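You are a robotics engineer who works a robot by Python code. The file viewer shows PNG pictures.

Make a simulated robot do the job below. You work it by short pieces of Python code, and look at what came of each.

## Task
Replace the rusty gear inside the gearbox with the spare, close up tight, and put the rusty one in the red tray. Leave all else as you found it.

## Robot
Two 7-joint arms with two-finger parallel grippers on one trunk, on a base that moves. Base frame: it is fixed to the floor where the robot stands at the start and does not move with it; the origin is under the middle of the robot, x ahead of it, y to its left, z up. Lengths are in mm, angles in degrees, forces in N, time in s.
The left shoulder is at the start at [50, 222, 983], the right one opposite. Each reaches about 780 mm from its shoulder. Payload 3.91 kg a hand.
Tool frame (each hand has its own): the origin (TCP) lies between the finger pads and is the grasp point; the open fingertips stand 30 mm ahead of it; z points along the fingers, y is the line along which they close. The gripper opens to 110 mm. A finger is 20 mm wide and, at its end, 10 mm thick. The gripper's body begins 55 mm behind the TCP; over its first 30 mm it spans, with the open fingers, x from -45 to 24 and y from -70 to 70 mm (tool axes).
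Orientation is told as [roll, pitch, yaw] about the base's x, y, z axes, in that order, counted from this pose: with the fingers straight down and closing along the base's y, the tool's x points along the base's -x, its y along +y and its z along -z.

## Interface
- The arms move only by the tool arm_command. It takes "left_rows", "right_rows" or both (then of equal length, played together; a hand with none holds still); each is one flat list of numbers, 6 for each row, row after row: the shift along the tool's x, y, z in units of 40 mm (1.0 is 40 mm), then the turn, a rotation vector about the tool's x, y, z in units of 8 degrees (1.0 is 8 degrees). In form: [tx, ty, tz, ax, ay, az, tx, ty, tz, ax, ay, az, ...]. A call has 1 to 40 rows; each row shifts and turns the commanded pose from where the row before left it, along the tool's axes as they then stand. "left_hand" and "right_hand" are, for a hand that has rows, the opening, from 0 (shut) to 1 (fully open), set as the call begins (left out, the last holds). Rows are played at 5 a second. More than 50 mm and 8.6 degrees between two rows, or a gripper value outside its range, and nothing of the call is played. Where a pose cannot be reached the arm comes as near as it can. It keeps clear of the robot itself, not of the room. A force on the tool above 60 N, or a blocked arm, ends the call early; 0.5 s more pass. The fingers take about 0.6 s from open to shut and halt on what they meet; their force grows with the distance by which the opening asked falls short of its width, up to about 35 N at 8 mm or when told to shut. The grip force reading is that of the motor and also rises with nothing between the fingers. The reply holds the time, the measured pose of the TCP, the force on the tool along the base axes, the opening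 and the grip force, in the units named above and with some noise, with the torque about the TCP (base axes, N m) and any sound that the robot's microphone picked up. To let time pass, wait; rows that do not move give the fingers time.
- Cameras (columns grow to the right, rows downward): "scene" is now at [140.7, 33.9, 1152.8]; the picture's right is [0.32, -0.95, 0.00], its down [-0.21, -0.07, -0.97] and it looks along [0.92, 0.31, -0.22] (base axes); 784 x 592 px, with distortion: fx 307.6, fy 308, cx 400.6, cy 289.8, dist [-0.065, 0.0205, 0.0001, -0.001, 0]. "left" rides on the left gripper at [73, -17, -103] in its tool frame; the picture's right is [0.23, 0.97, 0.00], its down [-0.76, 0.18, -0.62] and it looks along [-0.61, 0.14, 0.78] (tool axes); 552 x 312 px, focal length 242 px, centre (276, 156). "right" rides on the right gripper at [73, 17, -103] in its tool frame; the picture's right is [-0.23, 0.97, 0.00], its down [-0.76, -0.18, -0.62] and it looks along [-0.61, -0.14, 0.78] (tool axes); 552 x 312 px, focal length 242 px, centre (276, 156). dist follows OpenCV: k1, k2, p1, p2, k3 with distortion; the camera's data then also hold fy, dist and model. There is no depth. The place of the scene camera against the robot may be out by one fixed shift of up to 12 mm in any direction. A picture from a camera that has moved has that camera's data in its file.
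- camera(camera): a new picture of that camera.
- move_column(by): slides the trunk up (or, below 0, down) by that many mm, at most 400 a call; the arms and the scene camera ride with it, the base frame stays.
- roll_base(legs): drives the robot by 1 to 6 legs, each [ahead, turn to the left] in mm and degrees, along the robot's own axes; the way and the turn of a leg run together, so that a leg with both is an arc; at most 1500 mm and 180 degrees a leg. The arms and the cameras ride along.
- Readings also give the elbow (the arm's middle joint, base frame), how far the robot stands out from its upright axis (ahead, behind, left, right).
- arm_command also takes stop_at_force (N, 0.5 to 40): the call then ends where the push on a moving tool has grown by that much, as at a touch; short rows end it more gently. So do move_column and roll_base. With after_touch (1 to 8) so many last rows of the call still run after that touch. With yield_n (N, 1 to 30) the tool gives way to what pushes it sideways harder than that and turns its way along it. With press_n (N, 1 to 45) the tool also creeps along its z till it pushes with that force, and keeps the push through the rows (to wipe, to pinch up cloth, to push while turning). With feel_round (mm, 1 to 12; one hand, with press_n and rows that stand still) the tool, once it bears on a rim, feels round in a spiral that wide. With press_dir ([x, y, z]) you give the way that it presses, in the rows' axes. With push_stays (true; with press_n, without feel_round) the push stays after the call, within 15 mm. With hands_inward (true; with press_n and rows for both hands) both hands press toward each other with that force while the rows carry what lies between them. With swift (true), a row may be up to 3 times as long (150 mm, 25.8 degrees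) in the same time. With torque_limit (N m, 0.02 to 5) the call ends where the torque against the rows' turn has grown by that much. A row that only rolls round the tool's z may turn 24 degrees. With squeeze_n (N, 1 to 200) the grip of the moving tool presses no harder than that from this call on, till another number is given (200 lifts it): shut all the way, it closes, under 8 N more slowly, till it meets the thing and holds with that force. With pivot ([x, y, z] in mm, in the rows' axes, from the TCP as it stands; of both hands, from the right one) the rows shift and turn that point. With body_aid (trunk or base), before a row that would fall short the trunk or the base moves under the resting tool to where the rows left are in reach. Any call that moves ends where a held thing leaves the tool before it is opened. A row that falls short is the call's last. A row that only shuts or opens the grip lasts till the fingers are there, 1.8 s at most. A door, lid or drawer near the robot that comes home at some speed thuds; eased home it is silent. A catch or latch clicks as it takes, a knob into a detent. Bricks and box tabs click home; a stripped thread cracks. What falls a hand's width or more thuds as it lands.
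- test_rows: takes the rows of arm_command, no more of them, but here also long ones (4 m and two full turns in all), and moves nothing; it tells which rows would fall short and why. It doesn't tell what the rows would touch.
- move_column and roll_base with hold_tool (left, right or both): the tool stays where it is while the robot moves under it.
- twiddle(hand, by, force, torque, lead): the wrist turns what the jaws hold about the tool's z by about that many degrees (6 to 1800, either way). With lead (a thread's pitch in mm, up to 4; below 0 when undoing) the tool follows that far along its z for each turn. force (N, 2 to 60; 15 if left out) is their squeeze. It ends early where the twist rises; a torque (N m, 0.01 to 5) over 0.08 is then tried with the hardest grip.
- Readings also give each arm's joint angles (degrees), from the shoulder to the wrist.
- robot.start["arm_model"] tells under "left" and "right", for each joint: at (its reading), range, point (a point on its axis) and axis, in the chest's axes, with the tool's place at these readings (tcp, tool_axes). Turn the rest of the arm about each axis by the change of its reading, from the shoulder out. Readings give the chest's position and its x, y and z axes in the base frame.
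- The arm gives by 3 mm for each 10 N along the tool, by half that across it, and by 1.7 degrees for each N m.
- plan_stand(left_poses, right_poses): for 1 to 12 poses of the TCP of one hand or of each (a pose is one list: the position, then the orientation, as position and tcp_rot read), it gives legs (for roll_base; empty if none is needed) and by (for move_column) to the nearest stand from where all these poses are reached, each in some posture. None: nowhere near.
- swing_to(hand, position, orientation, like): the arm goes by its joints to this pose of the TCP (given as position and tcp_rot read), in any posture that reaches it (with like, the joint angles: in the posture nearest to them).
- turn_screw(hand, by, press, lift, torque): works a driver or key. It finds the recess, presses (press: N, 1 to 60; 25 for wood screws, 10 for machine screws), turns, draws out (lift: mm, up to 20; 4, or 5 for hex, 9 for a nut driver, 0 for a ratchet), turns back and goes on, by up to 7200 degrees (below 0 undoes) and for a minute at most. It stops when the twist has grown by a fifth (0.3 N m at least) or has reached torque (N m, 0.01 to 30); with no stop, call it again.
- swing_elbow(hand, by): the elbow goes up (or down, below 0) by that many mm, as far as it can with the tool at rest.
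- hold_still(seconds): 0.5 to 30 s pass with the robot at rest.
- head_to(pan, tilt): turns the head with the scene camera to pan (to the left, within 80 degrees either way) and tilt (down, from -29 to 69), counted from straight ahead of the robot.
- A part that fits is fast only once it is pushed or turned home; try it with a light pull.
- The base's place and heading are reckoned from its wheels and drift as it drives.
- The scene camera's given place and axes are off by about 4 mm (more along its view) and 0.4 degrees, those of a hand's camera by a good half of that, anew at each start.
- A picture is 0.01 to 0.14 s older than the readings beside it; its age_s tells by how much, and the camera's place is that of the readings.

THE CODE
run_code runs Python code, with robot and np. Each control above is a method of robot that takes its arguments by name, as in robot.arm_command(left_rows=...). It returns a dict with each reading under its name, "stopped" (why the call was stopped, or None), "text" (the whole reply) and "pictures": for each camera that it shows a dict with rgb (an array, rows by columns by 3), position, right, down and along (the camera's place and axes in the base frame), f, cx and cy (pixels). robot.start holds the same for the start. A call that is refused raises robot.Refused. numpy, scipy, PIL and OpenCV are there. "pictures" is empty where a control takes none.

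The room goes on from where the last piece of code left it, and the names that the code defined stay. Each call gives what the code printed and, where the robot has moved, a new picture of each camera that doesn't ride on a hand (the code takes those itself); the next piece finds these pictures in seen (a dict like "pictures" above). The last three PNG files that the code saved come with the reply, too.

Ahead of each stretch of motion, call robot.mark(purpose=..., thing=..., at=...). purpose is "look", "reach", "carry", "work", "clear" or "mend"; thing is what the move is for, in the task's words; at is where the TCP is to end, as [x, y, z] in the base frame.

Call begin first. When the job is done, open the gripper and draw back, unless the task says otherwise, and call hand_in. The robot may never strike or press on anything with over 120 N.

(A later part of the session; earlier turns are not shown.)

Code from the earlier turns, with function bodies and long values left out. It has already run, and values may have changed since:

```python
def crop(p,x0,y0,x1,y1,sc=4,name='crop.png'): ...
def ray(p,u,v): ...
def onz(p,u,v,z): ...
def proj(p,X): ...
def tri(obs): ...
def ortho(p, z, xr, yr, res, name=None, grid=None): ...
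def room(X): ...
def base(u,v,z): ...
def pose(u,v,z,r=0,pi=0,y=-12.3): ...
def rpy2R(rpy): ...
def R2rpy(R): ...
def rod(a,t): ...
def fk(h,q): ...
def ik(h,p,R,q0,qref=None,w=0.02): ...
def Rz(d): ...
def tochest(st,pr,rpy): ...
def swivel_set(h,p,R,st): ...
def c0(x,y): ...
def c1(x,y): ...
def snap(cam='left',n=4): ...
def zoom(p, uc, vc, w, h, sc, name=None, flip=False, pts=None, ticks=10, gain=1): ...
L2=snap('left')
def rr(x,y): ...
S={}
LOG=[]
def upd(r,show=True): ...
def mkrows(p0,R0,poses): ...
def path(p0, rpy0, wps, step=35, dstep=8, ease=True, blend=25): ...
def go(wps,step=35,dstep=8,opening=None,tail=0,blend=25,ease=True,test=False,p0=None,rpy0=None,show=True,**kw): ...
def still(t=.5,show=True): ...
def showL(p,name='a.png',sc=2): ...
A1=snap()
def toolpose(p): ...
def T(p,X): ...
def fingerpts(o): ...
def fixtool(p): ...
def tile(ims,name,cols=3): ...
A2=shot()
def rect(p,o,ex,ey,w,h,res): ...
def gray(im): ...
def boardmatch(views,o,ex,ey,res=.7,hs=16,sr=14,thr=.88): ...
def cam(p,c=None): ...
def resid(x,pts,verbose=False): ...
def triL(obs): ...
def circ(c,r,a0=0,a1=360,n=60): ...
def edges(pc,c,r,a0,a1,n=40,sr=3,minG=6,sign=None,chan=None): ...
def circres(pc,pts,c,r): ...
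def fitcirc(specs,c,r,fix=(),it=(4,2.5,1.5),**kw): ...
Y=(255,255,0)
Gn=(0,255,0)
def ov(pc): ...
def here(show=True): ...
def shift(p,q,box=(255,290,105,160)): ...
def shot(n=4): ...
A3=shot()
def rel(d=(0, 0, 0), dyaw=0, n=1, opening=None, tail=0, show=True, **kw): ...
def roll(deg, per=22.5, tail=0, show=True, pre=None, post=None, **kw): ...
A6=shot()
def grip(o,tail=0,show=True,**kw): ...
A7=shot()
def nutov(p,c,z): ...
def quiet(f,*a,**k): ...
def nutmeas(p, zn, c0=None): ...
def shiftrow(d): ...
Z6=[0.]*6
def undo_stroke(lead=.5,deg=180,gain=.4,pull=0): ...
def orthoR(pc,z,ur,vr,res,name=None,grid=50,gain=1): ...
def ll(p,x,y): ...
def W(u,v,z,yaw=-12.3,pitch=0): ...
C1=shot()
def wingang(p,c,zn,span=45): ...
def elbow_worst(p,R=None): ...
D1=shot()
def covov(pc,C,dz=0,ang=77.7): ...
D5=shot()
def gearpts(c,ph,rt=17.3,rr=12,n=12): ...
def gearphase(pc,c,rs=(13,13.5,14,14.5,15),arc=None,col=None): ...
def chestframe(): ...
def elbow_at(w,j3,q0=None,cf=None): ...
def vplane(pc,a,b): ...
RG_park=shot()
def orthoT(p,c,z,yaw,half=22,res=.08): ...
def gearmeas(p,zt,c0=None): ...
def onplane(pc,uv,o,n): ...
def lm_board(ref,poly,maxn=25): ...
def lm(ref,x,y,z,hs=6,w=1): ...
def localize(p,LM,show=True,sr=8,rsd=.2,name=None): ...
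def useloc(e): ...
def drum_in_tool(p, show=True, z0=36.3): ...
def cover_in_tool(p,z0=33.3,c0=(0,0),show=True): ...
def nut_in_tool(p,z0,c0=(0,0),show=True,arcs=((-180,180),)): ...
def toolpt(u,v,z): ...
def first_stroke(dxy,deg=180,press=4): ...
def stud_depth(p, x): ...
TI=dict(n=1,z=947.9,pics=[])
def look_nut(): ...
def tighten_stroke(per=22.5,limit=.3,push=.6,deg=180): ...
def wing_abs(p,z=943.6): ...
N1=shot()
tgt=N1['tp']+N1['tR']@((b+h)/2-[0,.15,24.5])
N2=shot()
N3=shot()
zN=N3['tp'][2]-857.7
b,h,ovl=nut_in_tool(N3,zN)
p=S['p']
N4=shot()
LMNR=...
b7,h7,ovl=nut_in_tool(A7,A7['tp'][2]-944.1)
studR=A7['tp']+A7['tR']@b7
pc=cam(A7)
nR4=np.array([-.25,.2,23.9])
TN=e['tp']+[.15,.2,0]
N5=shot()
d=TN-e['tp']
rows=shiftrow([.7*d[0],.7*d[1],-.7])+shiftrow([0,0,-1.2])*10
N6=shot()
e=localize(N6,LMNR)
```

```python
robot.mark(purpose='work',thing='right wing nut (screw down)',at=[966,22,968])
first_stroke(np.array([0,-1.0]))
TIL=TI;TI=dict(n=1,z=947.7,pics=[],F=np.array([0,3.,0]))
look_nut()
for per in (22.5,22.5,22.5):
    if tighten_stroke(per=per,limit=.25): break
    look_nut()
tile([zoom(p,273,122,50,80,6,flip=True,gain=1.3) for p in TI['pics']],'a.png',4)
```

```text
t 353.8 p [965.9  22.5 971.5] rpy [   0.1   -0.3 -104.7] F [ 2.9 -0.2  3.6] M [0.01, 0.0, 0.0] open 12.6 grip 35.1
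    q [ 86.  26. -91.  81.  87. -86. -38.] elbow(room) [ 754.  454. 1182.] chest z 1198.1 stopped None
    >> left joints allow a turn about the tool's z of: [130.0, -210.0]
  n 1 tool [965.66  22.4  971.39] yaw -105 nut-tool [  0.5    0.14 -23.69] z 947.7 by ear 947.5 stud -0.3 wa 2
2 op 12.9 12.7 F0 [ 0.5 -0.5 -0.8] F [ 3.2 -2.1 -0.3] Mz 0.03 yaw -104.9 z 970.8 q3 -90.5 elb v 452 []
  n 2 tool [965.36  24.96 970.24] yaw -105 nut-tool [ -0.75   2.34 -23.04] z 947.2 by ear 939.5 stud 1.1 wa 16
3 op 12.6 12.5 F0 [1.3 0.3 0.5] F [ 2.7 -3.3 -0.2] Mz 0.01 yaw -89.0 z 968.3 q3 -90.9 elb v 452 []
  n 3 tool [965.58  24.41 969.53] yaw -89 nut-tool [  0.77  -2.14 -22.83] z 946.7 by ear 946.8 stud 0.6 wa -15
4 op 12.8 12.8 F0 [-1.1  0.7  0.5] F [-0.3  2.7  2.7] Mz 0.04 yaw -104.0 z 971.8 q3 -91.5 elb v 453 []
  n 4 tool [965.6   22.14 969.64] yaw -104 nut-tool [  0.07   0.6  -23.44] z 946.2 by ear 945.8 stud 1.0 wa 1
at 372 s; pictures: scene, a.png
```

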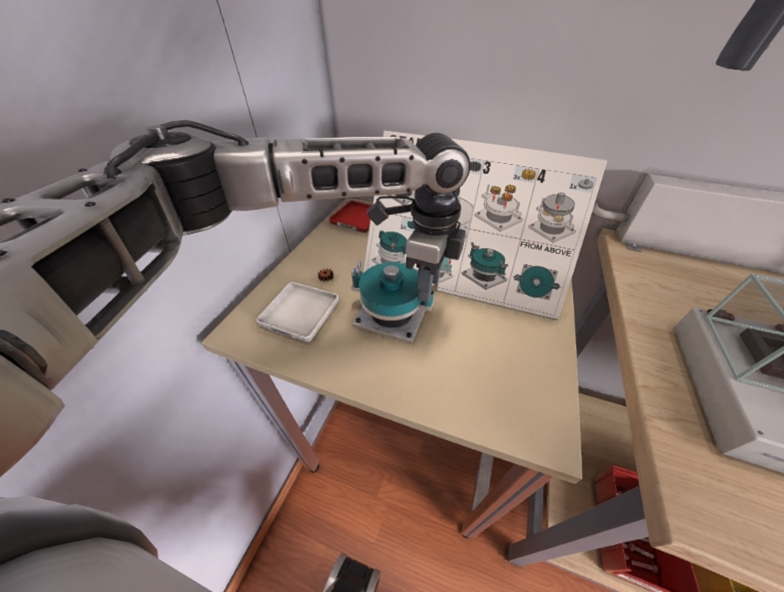

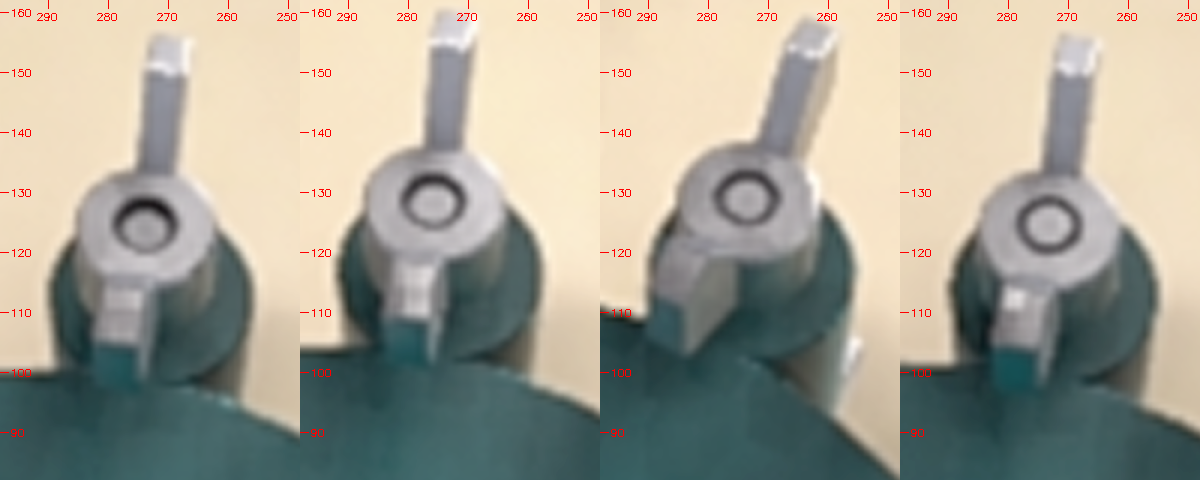

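```python
TI['z']=946.4
for per in (22.5,22.5,10,8,8):
    TI['x']=TI['x']+[0,0,.8]
    if tighten_stroke(per=per,limit=.25,push=.5): break
    look_nut()
N8=shot()
tile([zoom(p,273,122,50,80,6,flip=True,gain=1.3) for p in TI['pics'][4:]+[N8,A3]],'a.png',4)
```

```text
5 op 12.8 12.8 F0 [-2.1  1.8  0. ] F [0.  0.4 0.3] Mz 0.03 yaw -103.7 z 970.2 q3 -91.3 elb v 450 []
  n 5 tool [965.64  23.   970.3 ] yaw -104 nut-tool [  0.33  -0.18 -24.4 ] z 945.9 by ear 945.5 stud 1.4 wa 2
6 op 12.6 12.5 F0 [-0.7 -0.1  0.7] F [-1.8 -2.2 -0.6] Mz 0.05 yaw -103.7 z 972.0 q3 -90.9 elb v 451 []
  n 6 tool [966.92  24.02 971.28] yaw -104 nut-tool [ -0.69  -1.3  -25.88] z 945.4 by ear 944.7 stud 1.8 wa 4
7 op 12.8 12.2 F0 [ 0.7 -0.2  0.5] F [-0.8  2.5  2.9] Mz 0.0 yaw -103.8 z 970.2 q3 -90.2 elb v 450 []
  n 7 tool [966.51  23.79 968.43] yaw -104 nut-tool [  0.08  -0.39 -23.53] z 944.9 by ear 944.3 stud 2.4 wa 19
8 op 12.8 12.8 F0 [0.2 0.2 0.2] F [-0.8  0.5 -0.5] Mz 0.11 yaw -84.6 z 969.9 q3 -89.9 elb v 452 []
  n 8 tool [965.38  24.11 971.94] yaw -85 nut-tool [  0.24  -0.54 -27.54] z 944.4 by ear 944.7 stud 2.7 wa 1
9 op 12.8 12.0 F0 [-0.9  0.1  0.8] F [0.1 0.5 0.4] Mz -0.18 yaw 43.8 z 969.0 q3 -86.3 elb v 451 ['stopped in row 8 (left hand): the torque grew by the amount asked; the commanded pose is now the measured one']
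at 405 s; pictures: scene, a.png
```

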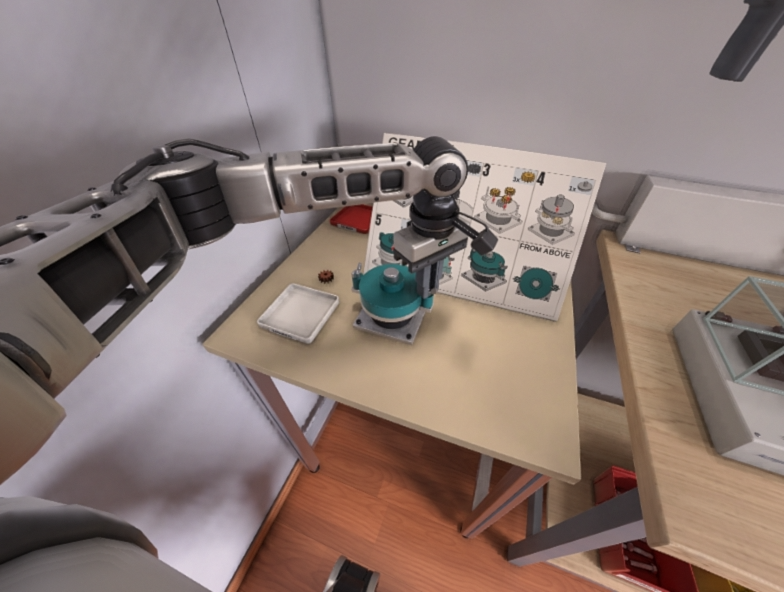

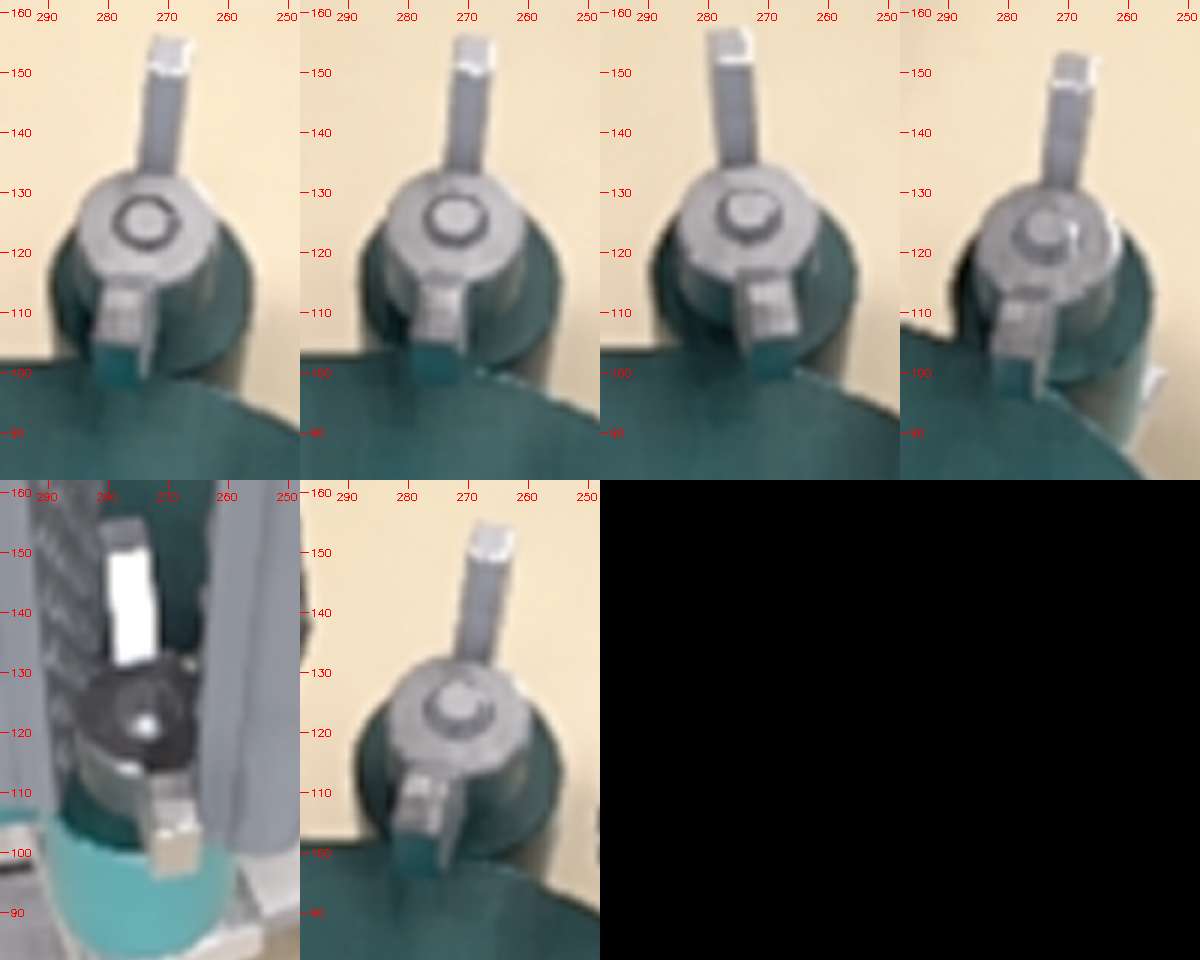

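```python
S['yawc']=S['rpy'][2]
r=roll(-21,2,tail=2,torque_limit=.85)
if not r['stopped']:
    r=roll(-24,2,tail=2,torque_limit=max(.1,round(.7-S['M'][2],2)))
N9=shot()
zoom(N9,273,122,60,80,8,'a.png',flip=True,gain=1.5)
```

```text
t 407.4 p [966.   24.3 969. ] rpy [-0.1  0.5 23.5] F [-0.3 -3.2 -0.5] M [-0.02, -0.01, 0.3] open 12.1 grip 34.7
    q [ 82.  26. -86.  81.  83. -89.  90.] elbow(room) [ 753.  451. 1167.] chest z 1204.7 stopped None
    >> left joints allow a turn about the tool's z of: [260.0, -80.0]
t 413.3 p [966.   24.2 969. ] rpy [-0.5  0.4  0.9] F [ 0.3  0.4 -0.3] M [0.01, -0.01, 0.28] open 12.3 grip 35.6
    q [ 83.  26. -88.  81.  85. -88.  67.] elbow(room) [ 755.  453. 1167.] chest z 1201.1 stopped stopped in row 13 (left hand): the torque grew by the amount asked; the commanded pose is now the measured one
    >> left joints allow a turn about the tool's z of: [230.0, -100.0]
    >> stopped in row 13 (left hand): the torque grew by the amount asked; the commanded pose is now the measured one
at 413 s; pictures: scene, a.png
```

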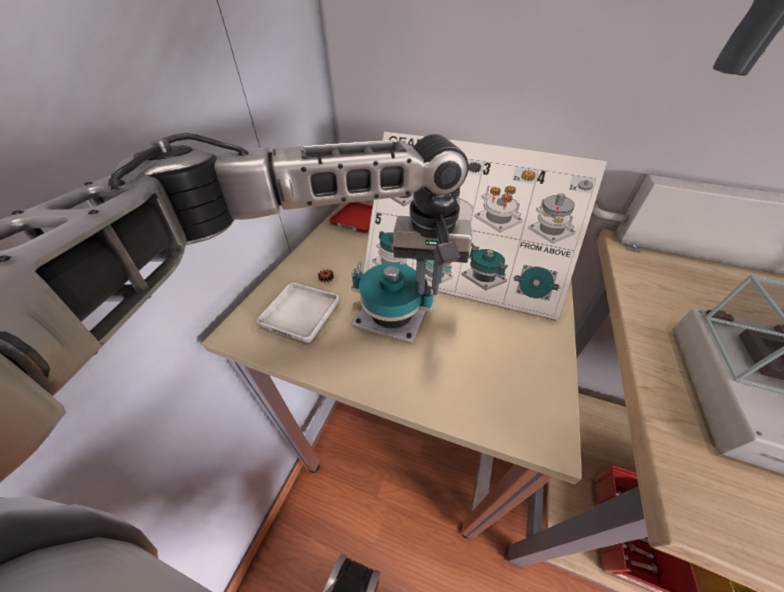

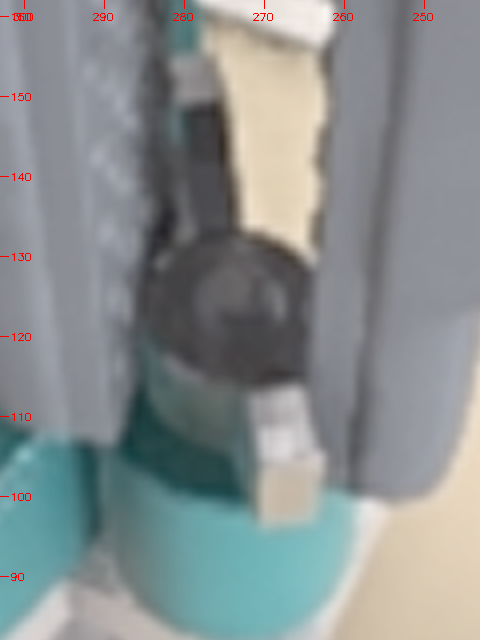

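```python
l2=cam(L2)
for n,xy in dict(FL=(437,294),FR=(499,316),BL=(466,250)).items(): print(n,room(onz(l2,*ll(L2,*xy)[1:],864)))
a1=cam(A1)
for n,xy in dict(FL=(115,274),BL=(172,190)).items(): print(n,room(onz(a1,*ll(A1,*xy)[1:],864)))
Pn=snap('scene')
for uv,z in (((343,556),200),((378,572),200),((343,556),100),((378,572),100)): 
    X=onz(Pn,*uv,z);r=S['r']['robot x, y, heading'];print('wheel',z,Rz(-r[2])@(X-[r[0],r[1],0]))
print('legs',room(onz(Pn,314,469,0)),room(onz(Pn,467,535,0)),room(onz(Pn,515,562,0)))
for pit in(0,-10,-20,-30):
    w=W(1228,518,887,-12.3,pit);r=robot.plan_stand(left_poses=[[float(v) for v in w]]);print(pit,r['text'].replace('\n',' '))
tile([orthoR(cam(C1),130,(300,900),(-300,550),1.2),orthoR(cam(A2),130,(300,900),(-300,550),1.2),orthoR(Pn,130,(300,900),(-300,550),1.2),orthoR(cam(A7),130,(300,900),(-300,550),1.2)],'a.png',2)
```

```text
FL [1193.88  574.79  864.  ]
FR [1173.67  460.11  864.  ]
BL [1304.3   563.32  864.  ]
FL [1194.71  576.2   864.  ]
BL [1311.22  563.25  864.  ]
wheel 200 [142.99 207.97 200.  ]
wheel 200 [145.49 102.1  200.  ]
wheel 100 [144.52 223.94 100.  ]
wheel 100 [147.25 108.58 100.  ]
legs [775.23 585.91   0.  ] [775.87 -18.51   0.  ] [ 757.74 -183.41    0.  ]
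0 legs: [[0.0, 45.0], [212.1, 0.0], [0.0, -60.0]] by: -100.0
-10 legs: [[0.0, 45.0], [212.1, 0.0], [0.0, -60.0]] by: -100.0
-20 legs: [[0.0, 45.0], [212.1, 0.0], [0.0, -60.0]] by: -100.0
-30 legs: [[0.0, 45.0], [212.1, 0.0], [0.0, -60.0]] by: 0.0
at 413 s; pictures: scene, a.png
```

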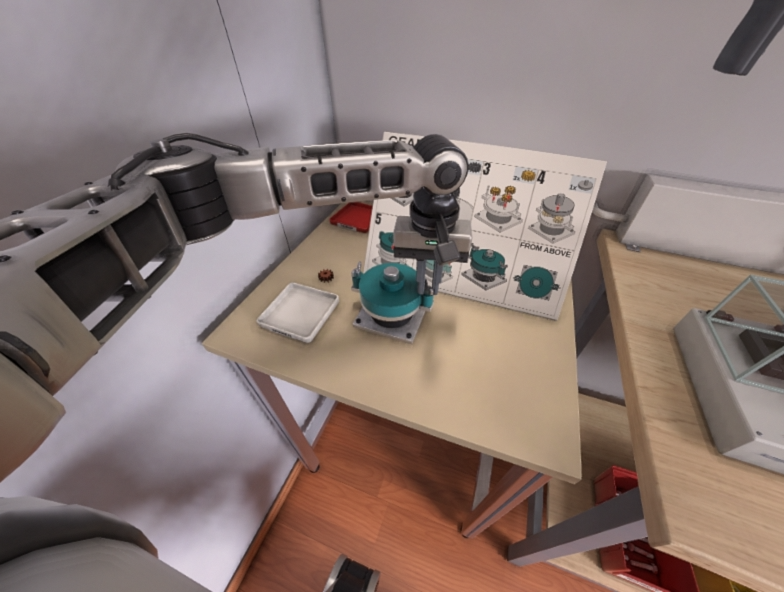

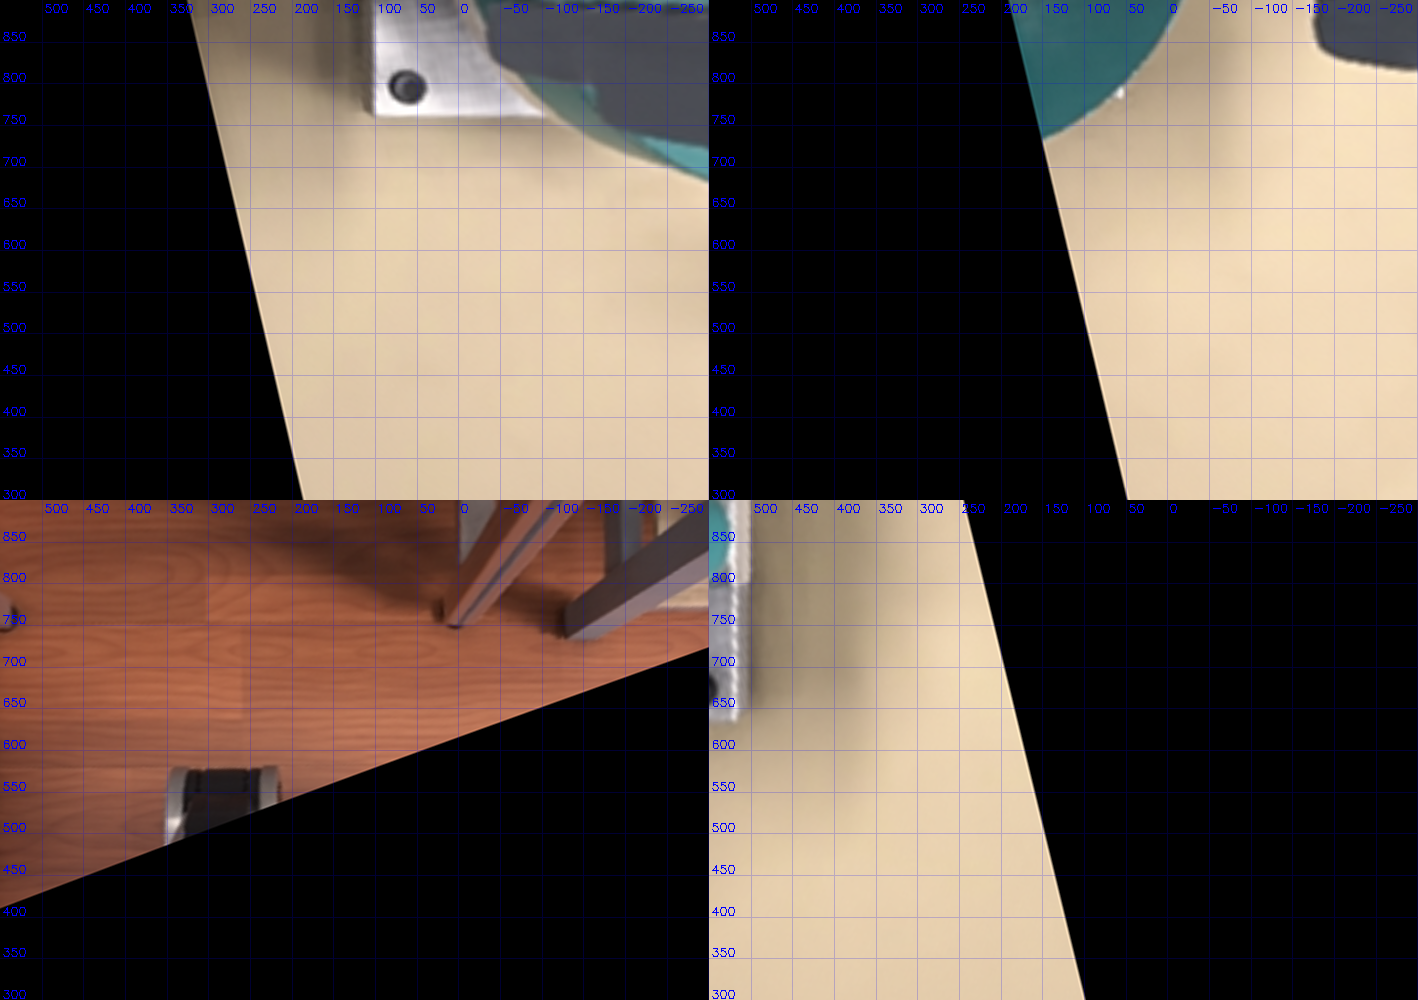

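```python
r=S['r']['robot x, y, heading']
for u in(160,200,250,300,350,400,500,600,700):
    X=onz(Pn,u,591,840);print(u,(Rz(-r[2])@(X-[r[0],r[1],0])).round())
c1=cam(C1)
for y in(150,220,470): X=onz(c1,*ll(C1,1103,y)[1:],840);print('hand cam edge',(Rz(-r[2])@(X-[r[0],r[1],0])).round())
def cfr(u,v,hd,z): return base(u,v,z),Rz(hd-12.3)
def report(cf,ws,j3s=(-115,-100,-85)):
    for w in ws:
        sh=cf[0]+cf[1]@[50,222,0];wr=np.array(w[:3])-190*rpy2R(w[3:])[:,2]
        print('  tcp',room(np.array(w[:3])).round(),'L %.0f'%np.linalg.norm(wr-sh),[elbow_at(w,j,np.array([90,40,-100,60,100,-70,10.]),cf) for j in j3s[1:2]])
print('now');report(cfr(432,115,0,1201),[W(990,475,1000,-12.7,0),W(990,475,930,-12.7,-14),W(990,475,884,-12.7,-14),W(1020,495,905,-12.7,-14)])
for st in((522,115,0),(522,115,-15),(522,115,-35),(520,95,-35)):
    print(st);report(cfr(*st,1201),[W(1085,495,905,-12.7,-14),W(1160,510,905,-12.7,-14),W(1225,517,905,-12.7,-14),W(1225,517,887,-12.7,-14),W(1225,517,887,2,-14)])
```

```text
160 [ 34. 286. 840.]
200 [ 49. 244. 840.]
250 [ 69. 190. 840.]
300 [ 88. 137. 840.]
350 [108.  84. 840.]
400 [128.  31. 840.]
500 [166. -76. 840.]
600 [ 204. -184.  840.]
700 [ 244. -290.  840.]
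hand cam edge [  94. -168.  840.]
hand cam edge [139. -61. 840.]
hand cam edge [233. 163. 840.]
now
  tcp [ 990.  475. 1000.] L 527 [(array([  94.,   44., -100.,   60.,   96.,  -85.,   15.]), array([ 708.,  532., 1213.]), np.float64(0.0))]
  tcp [990. 475. 930.] L 490 [(array([  86.,   53., -100.,   75.,   85.,  -63.,   24.]), array([ 677.,  562., 1182.]), np.float64(0.0))]
  tcp [990. 475. 884.] L 500 [(array([  80.,   51., -100.,   71.,   84.,  -58.,   23.]), array([ 683.,  554., 1162.]), np.float64(0.0))]
  tcp [1020.  495.  905.] L 529 [(array([  82.,   46., -100.,   59.,   90.,  -60.,   14.]), array([ 700.,  538., 1168.]), np.float64(0.0))]
(522, 115, 0)
  tcp [1085.  495.  905.] L 506 [(array([  82.,   52., -100.,   69.,   87.,  -60.,   19.]), array([ 770.,  559., 1171.]), np.float64(0.0))]
  tcp [1160.  510.  905.] L 580 [(array([  81.,   30., -100.,   26.,  101.,  -62.,   -6.]), array([ 836.,  468., 1154.]), np.float64(0.0))]
  tcp [1225.  517.  905.] L 643 [(array([  79.,   20., -100.,    8.,  105.,  -57.,  -14.]), array([ 853.,  420., 1144.]), np.float64(42.9))]
  tcp [1225.  517.  887.] L 646 [(array([  77.,   20., -100.,    8.,  105.,  -55.,  -14.]), array([ 851.,  420., 1135.]), np.float64(45.8))]
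  tcp [1225.  517.  887.] L 645 [(array([  77.,   19., -100.,    8.,  101.,  -55.,    3.]), array([ 852.,  415., 1135.]), np.float64(44.5))]
(522, 115, -15)
  tcp [1085.  495.  905.] L 462 [(array([  81.,   78., -100.,   84.,   84.,  -58.,   23.]), array([ 778.,  574., 1184.]), np.float64(0.0))]
  tcp [1160.  510.  905.] L 535 [(array([  81.,   63., -100.,   56.,   95.,  -59.,    8.]), array([ 838.,  526., 1173.]), np.float64(0.0))]
  tcp [1225.  517.  905.] L 597 [(array([  78.,   38., -100.,    8.,  111.,  -63.,  -18.]), array([ 903.,  417., 1144.]), np.float64(7.7))]
  tcp [1225.  517.  887.] L 601 [(array([  75.,   38., -100.,    8.,  112.,  -61.,  -18.]), array([ 901.,  416., 1135.]), np.float64(10.6))]
  tcp [1225.  517.  887.] L 598 [(array([  76.,   37., -100.,    8.,  107.,  -60.,   -1.]), array([ 903.,  411., 1135.]), np.float64(8.7))]
(522, 115, -35)
  tcp [1085.  495.  905.] L 431 [(array([  71.,  110., -100.,   93.,   90.,  -48.,   19.]), array([ 790.,  548., 1225.]), np.float64(0.0))]
  tcp [1160.  510.  905.] L 501 [(array([  74.,   97., -100.,   71.,   99.,  -52.,    7.]), array([ 848.,  521., 1202.]), np.float64(0.0))]
  tcp [1225.  517.  905.] L 560 [(array([  74.,   81., -100.,   43.,  110.,  -57.,   -7.]), array([ 909.,  470., 1179.]), np.float64(0.0))]
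  tcp [1225.  517.  887.] L 564 [(array([  70.,   79., -100.,   40.,  113.,  -54.,   -9.]), array([ 914.,  464., 1171.]), np.float64(0.0))]
  tcp [1225.  517.  887.] L 560 [(array([  71.,   79., -100.,   43.,  107.,  -54.,   11.]), array([ 913.,  464., 1173.]), np.float64(0.0))]
(520, 95, -35)
  tcp [1085.  495.  905.] L 443 [(array([  69.,  110., -100.,   90.,   94.,  -47.,   14.]), array([ 787.,  528., 1227.]), np.float64(0.0))]
  tcp [1160.  510.  905.] L 512 [(array([  73.,   96., -100.,   66.,  103.,  -52.,    2.]), array([ 848.,  500., 1202.]), np.float64(0.0))]
  tcp [1225.  517.  905.] L 571 [(array([  72.,   79., -100.,   35.,  115.,  -58.,  -14.]), array([ 913.,  442., 1173.]), np.float64(0.0))]
  tcp [1225.  517.  887.] L 575 [(array([  68.,   76., -100.,   32.,  119.,  -56.,  -16.]), array([ 919.,  434., 1164.]), np.float64(0.0))]
  tcp [1225.  517.  887.] L 570 [(array([  69.,   77., -100.,   35.,  112.,  -55.,    4.]), array([ 917.,  437., 1167.]), np.float64(0.0))]
at 413 s; pictures: none, as the robot has not moved
```

```python
robot.mark(purpose='clear',thing='right wing nut',at=[966,24,1010])
grip(46,show=False)
N10=shot();S['yawc']=S['rpy'][2]
robot.mark(purpose='reach',thing='rusty gear',at=[1069,252,883])
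p=S['p'];q=RG_park['tp']
go([[p[0],p[1],1015,0,0,-3],[980,89,1018,0,0,-12.7]],step=28,blend=30)
Q0=shot()
go([[q[0]-3,q[1]-12,1012,0,0,-12.7],[q[0],q[1],905,0,0,-12.7]],step=30,blend=45,tail=1)
Q1=shot();x,t,ph=gearmeas(Q1,862,q)
tile([zoom(D1,275,95,280,190,2.7,flip=True,ticks=20),zoom(Q0,275,85,280,190,2.7,flip=True,ticks=20)],'a.png',2)
tile([zoom(N10,273,118,80,100,6,flip=True,gain=1.3),zoom(Q1,275,110,100,100,6,flip=True,gain=1.5,pts=[(proj(cam(Q1),gearpts(x[:3],ph)),Gn)])],'b.png',2)
```

```text
t 415.5 p [ 977.1   89.5 1018.5] rpy [ -0.1  -0.2 -12.6] F [-0.3  0.1  0.4] M [0.01, 0.03, 0.02] open 46.5 grip 0.0
    q [ 87.  36. -84.  86.  87. -94.  48.] elbow(room) [ 732.  498. 1188.] chest z 1201.1 stopped None
    >> left joints allow a turn about the tool's z of: [220.0, -120.0]
t 418.3 p [1072.3  250.9  905.4] rpy [  0.2   0.1 -12.7] F [ 0.  -0.6 -1. ] M [-0.02, 0.0, 0.0] open 46.5 grip 0.0
    q [ 76.  40. -85.  53.  83. -80.  12.] elbow(room) [ 713.  514. 1147.] chest z 1204.0 stopped None
    >> left joints allow a turn about the tool's z of: [180.0, -160.0]
numpy/_core/fromnumeric.py:3860: RuntimeWarning: Mean of empty slice.
  return _methods._mean(a, axis=axis, dtype=dtype,
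numpy/_core/_methods.py:144: RuntimeWarning: invalid value encountered in scalar divide
  ret = ret.dtype.type(ret / rcount)
gear [1069.11  252.05  862.      4.  ] in tool [ 3.54 -0.15 44.15] phase 11.95998957143126 phase-yaw 24.6
at 418 s; pictures: scene, a.png, b.png
```

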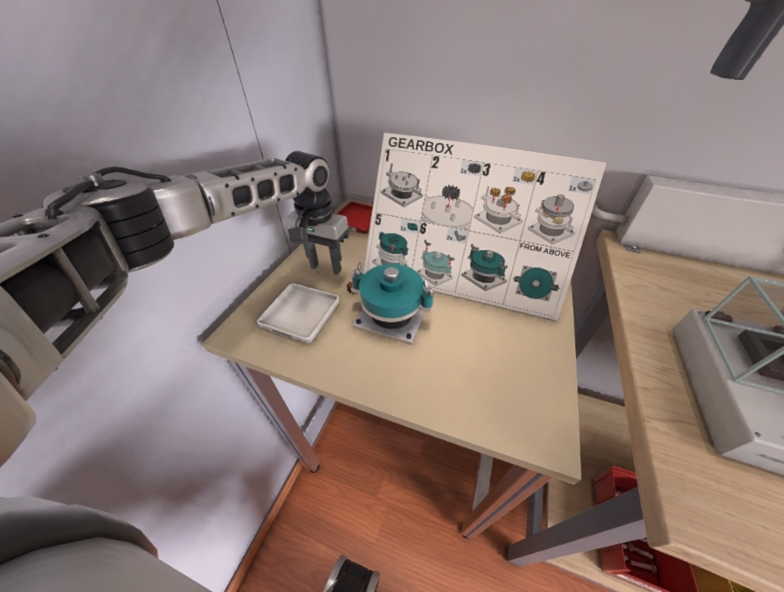

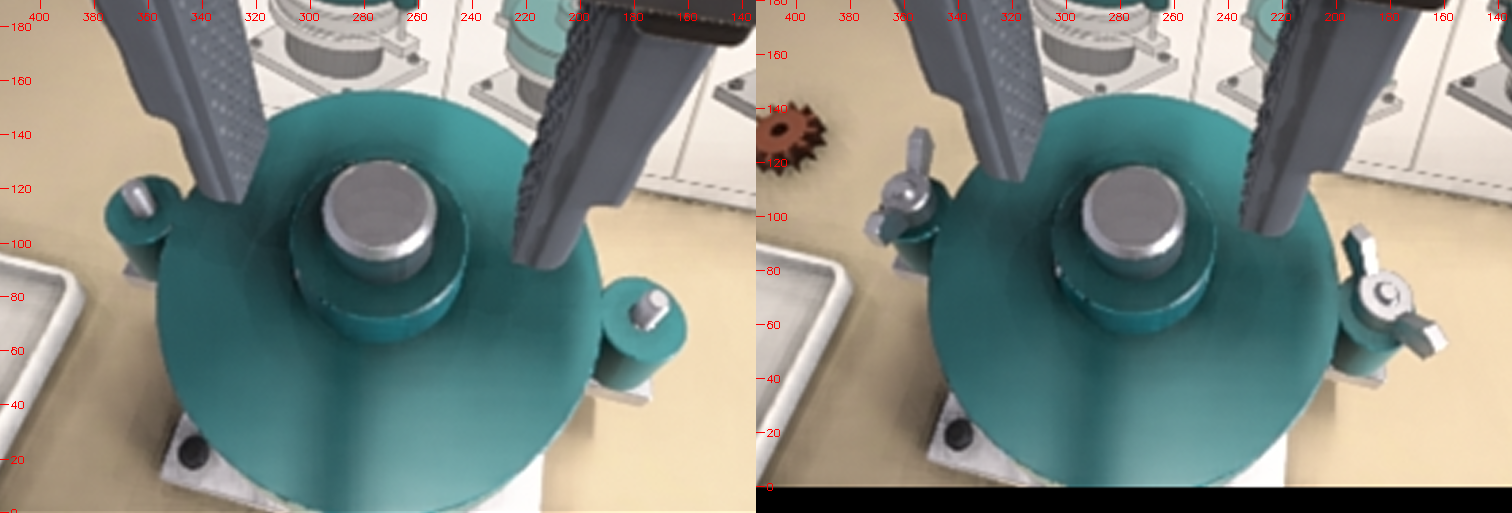

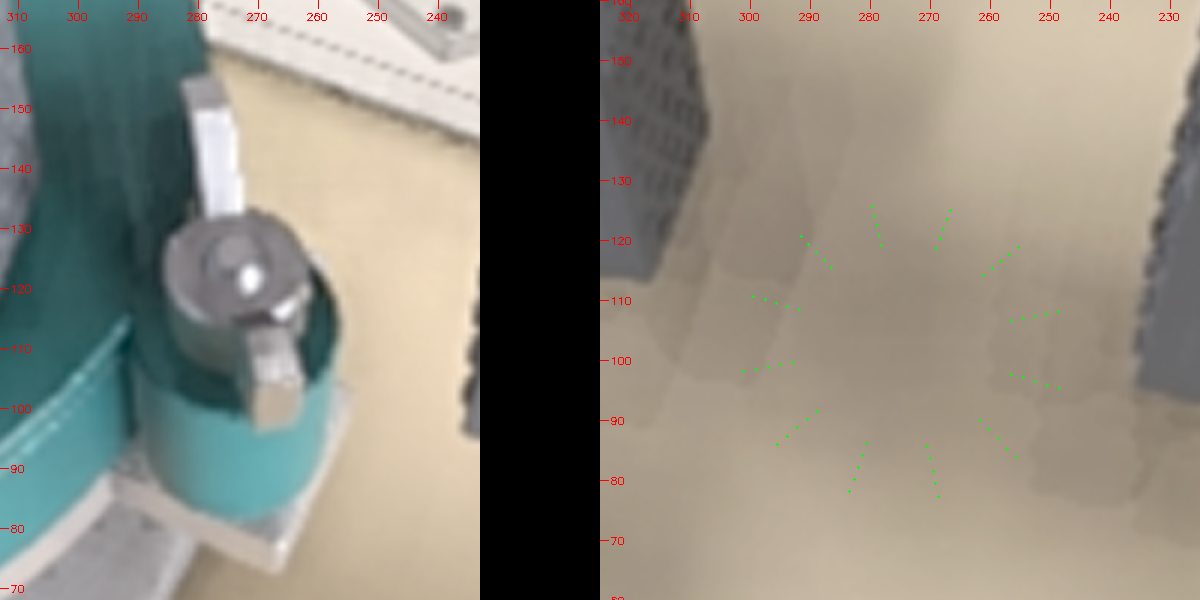

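```python
showL(Q1,'a.png');Qs=snap('scene');zoom(Qs,345,275,120,100,8,'b.png',gain=1.2);showL(Q0,'c.png')
print(LOG[-1]);print(room(Q1['tp']),room(RG_park['tp']))
```

```text
t: 418.3
left_position: [1072.3, 250.9, 905.4]
left_tcp_rot: [0.2, 0.1, -12.7]
left_wrist_force: [0.0, -0.6, -1.0]
left_moment: [-0.02, 0.0, 0.0]
left_opening: 46.5
left_grasp_force: 0.0
left_joint angles: [75.7, 40.4, -84.6, 53.4, 83.3, -80.5, 12.4]
left_elbow: [806.0, 350.8, 1146.6]
right_position: [791.6, -192.8, 1319.0]
right_tcp_rot: [0.0, 0.0, -11.9]
right_wrist_force: [0.9, 0.0, 1.1]
right_moment: [-0.02, 0.01, 0.02]
right_opening: 109.8
right_grasp_force: 0.1
right_joint angles: [131.0, 30.9, -87.5, 85.4, -54.3, 114.5, -116.7]
right_elbow: [615.6, -386.9, 1379.2]
left joints allow a turn about the tool's z of: [180.0, -160.0]
trunk travel left (down, up): [-444.0, 39.0]
robot x, y, heading: [447.3, 20.3, -12.0]
stands out: [608.0, 293.0, 461.0, 421.0]
chest position: [446.8, 19.5, 1204.0]
chest axes: [[0.9784, -0.2065, 0.0], [0.2065, 0.9784, 0.0], [0.0, 0.0, 1.0]]
head pan, tilt: [20.0, 44.1]
[994.48 474.02 906.15] [990.87 474.02 882.68]
at 418 s; pictures: a.png, b.png, c.png
```

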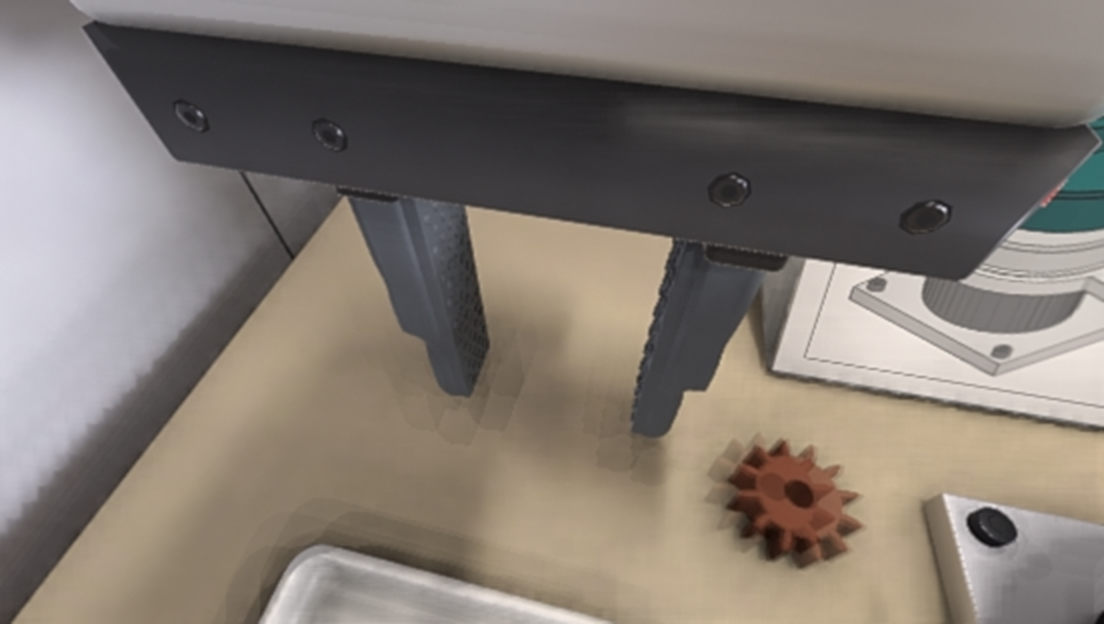

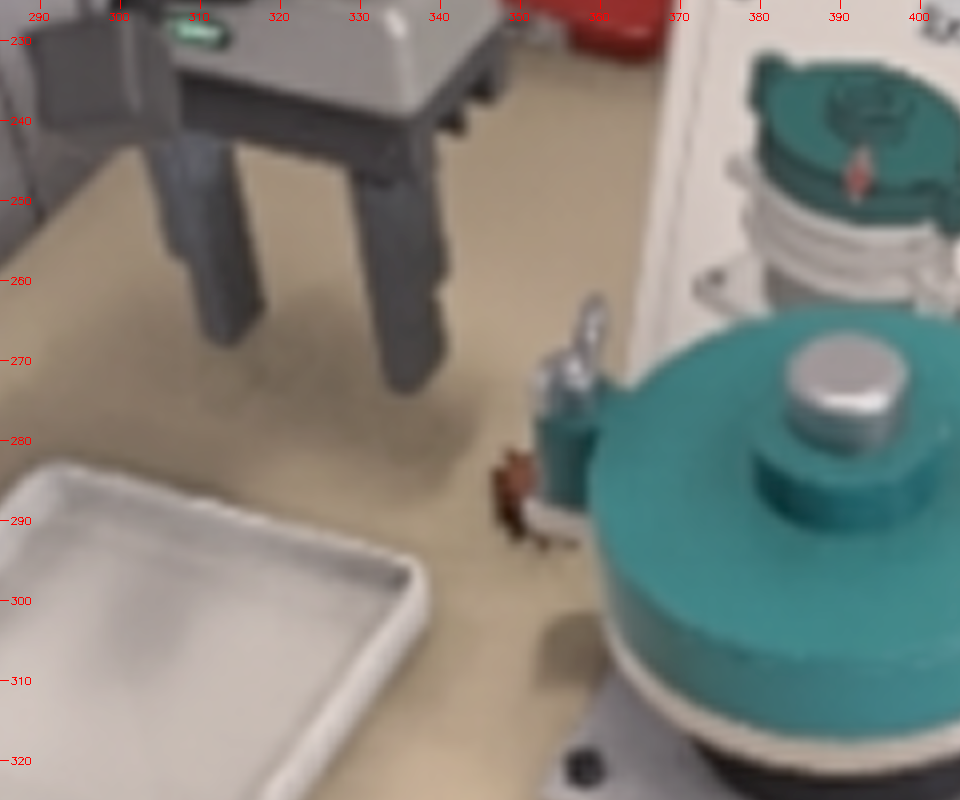

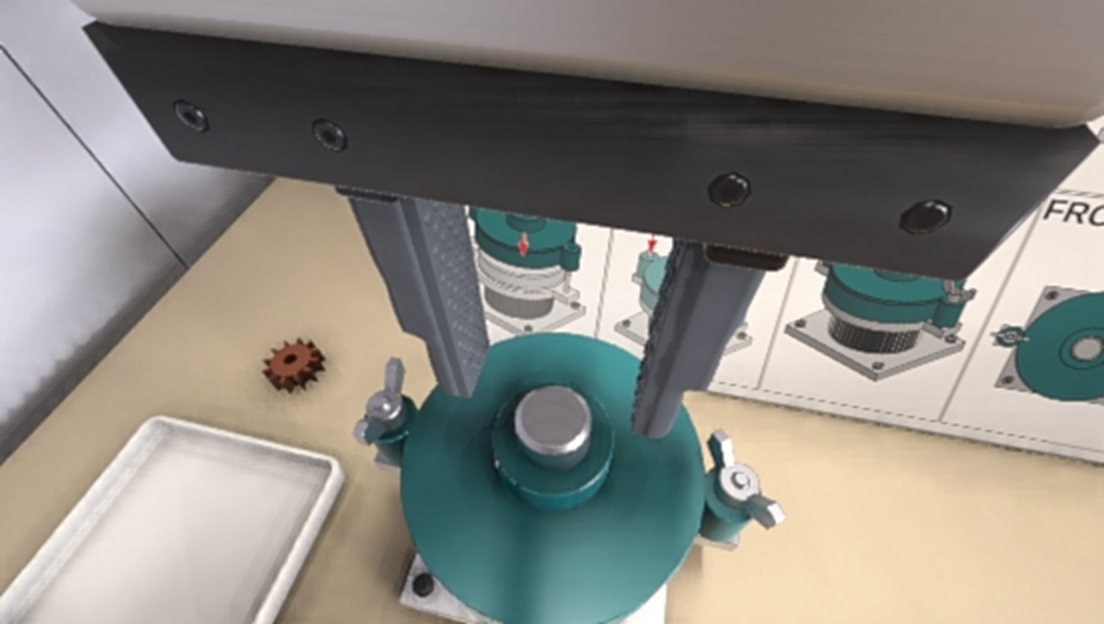

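```python
still(.5)
Q2=shot();q2=cam(Q2)
c0_=onz(q2,*ll(Q2,799,492)[1:],862);x,t,ph=gearmeas(Q2,862,c0_);RG=x[:3].copy();RGph=ph;print('gear room',room(RG),'phase room',(ph+12.3)%30)
print('tray corner now',room(onz(q2,*ll(Q2,320,548)[1:],864)),'before',room(onz(cam(Q0),*ll(Q0,160,418)[1:],864)),room(onz(cam(D5),*ll(D5,158,415)[1:],864)),'near corner',room(onz(cam(Q0),*ll(Q0,340,462)[1:],864)))
print('board corner',room(onz(q2,*ll(Q2,771,374)[1:],851)),'plate corner',room(onz(q2,*ll(Q2,943,494)[1:],863)))
q0=cam(Q0)
for xy in((394,364),(366,432)): print('left wing tip',room(onz(q0,*ll(Q0,*xy)[1:],954)))
d=np.abs(Qs['rgb'].astype(int)-Pn['rgb']).sum(2)
orthoR(q2,862,(900,1080),(320,560),.22,'a.png',grid=20);showL(Q2,'b.png')
```

```text
t 419.0 p [1072.2  250.9  905.5] rpy [  0.2   0.1 -12.7] F [-0.6 -0.4 -0.6] M [-0.03, -0.01, 0.02] open 46.5 grip 0.2
    q [ 76.  40. -85.  54.  83. -80.  12.] elbow(room) [ 713.  514. 1147.] chest z 1204.0 stopped None
gear [1044.95  180.86  862.      4.02] in tool [ 11.4  -74.94  44.1 ] phase 29.726364089905864 phase-yaw 12.4
gear room [982.43 399.31 862.  ] phase room 12.026364089905869
tray corner now [938.42 526.96 864.  ] before [936.8  524.86 864.  ] [937.63 525.9  864.  ] near corner [935.92 412.57 864.  ]
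board corner [1030.17  400.64  851.  ] plate corner [990.83 359.24 863.  ]
left wing tip [951.33 364.24 954.  ]
left wing tip [922.26 361.97 954.  ]
at 419 s; pictures: scene, a.png, b.png
```

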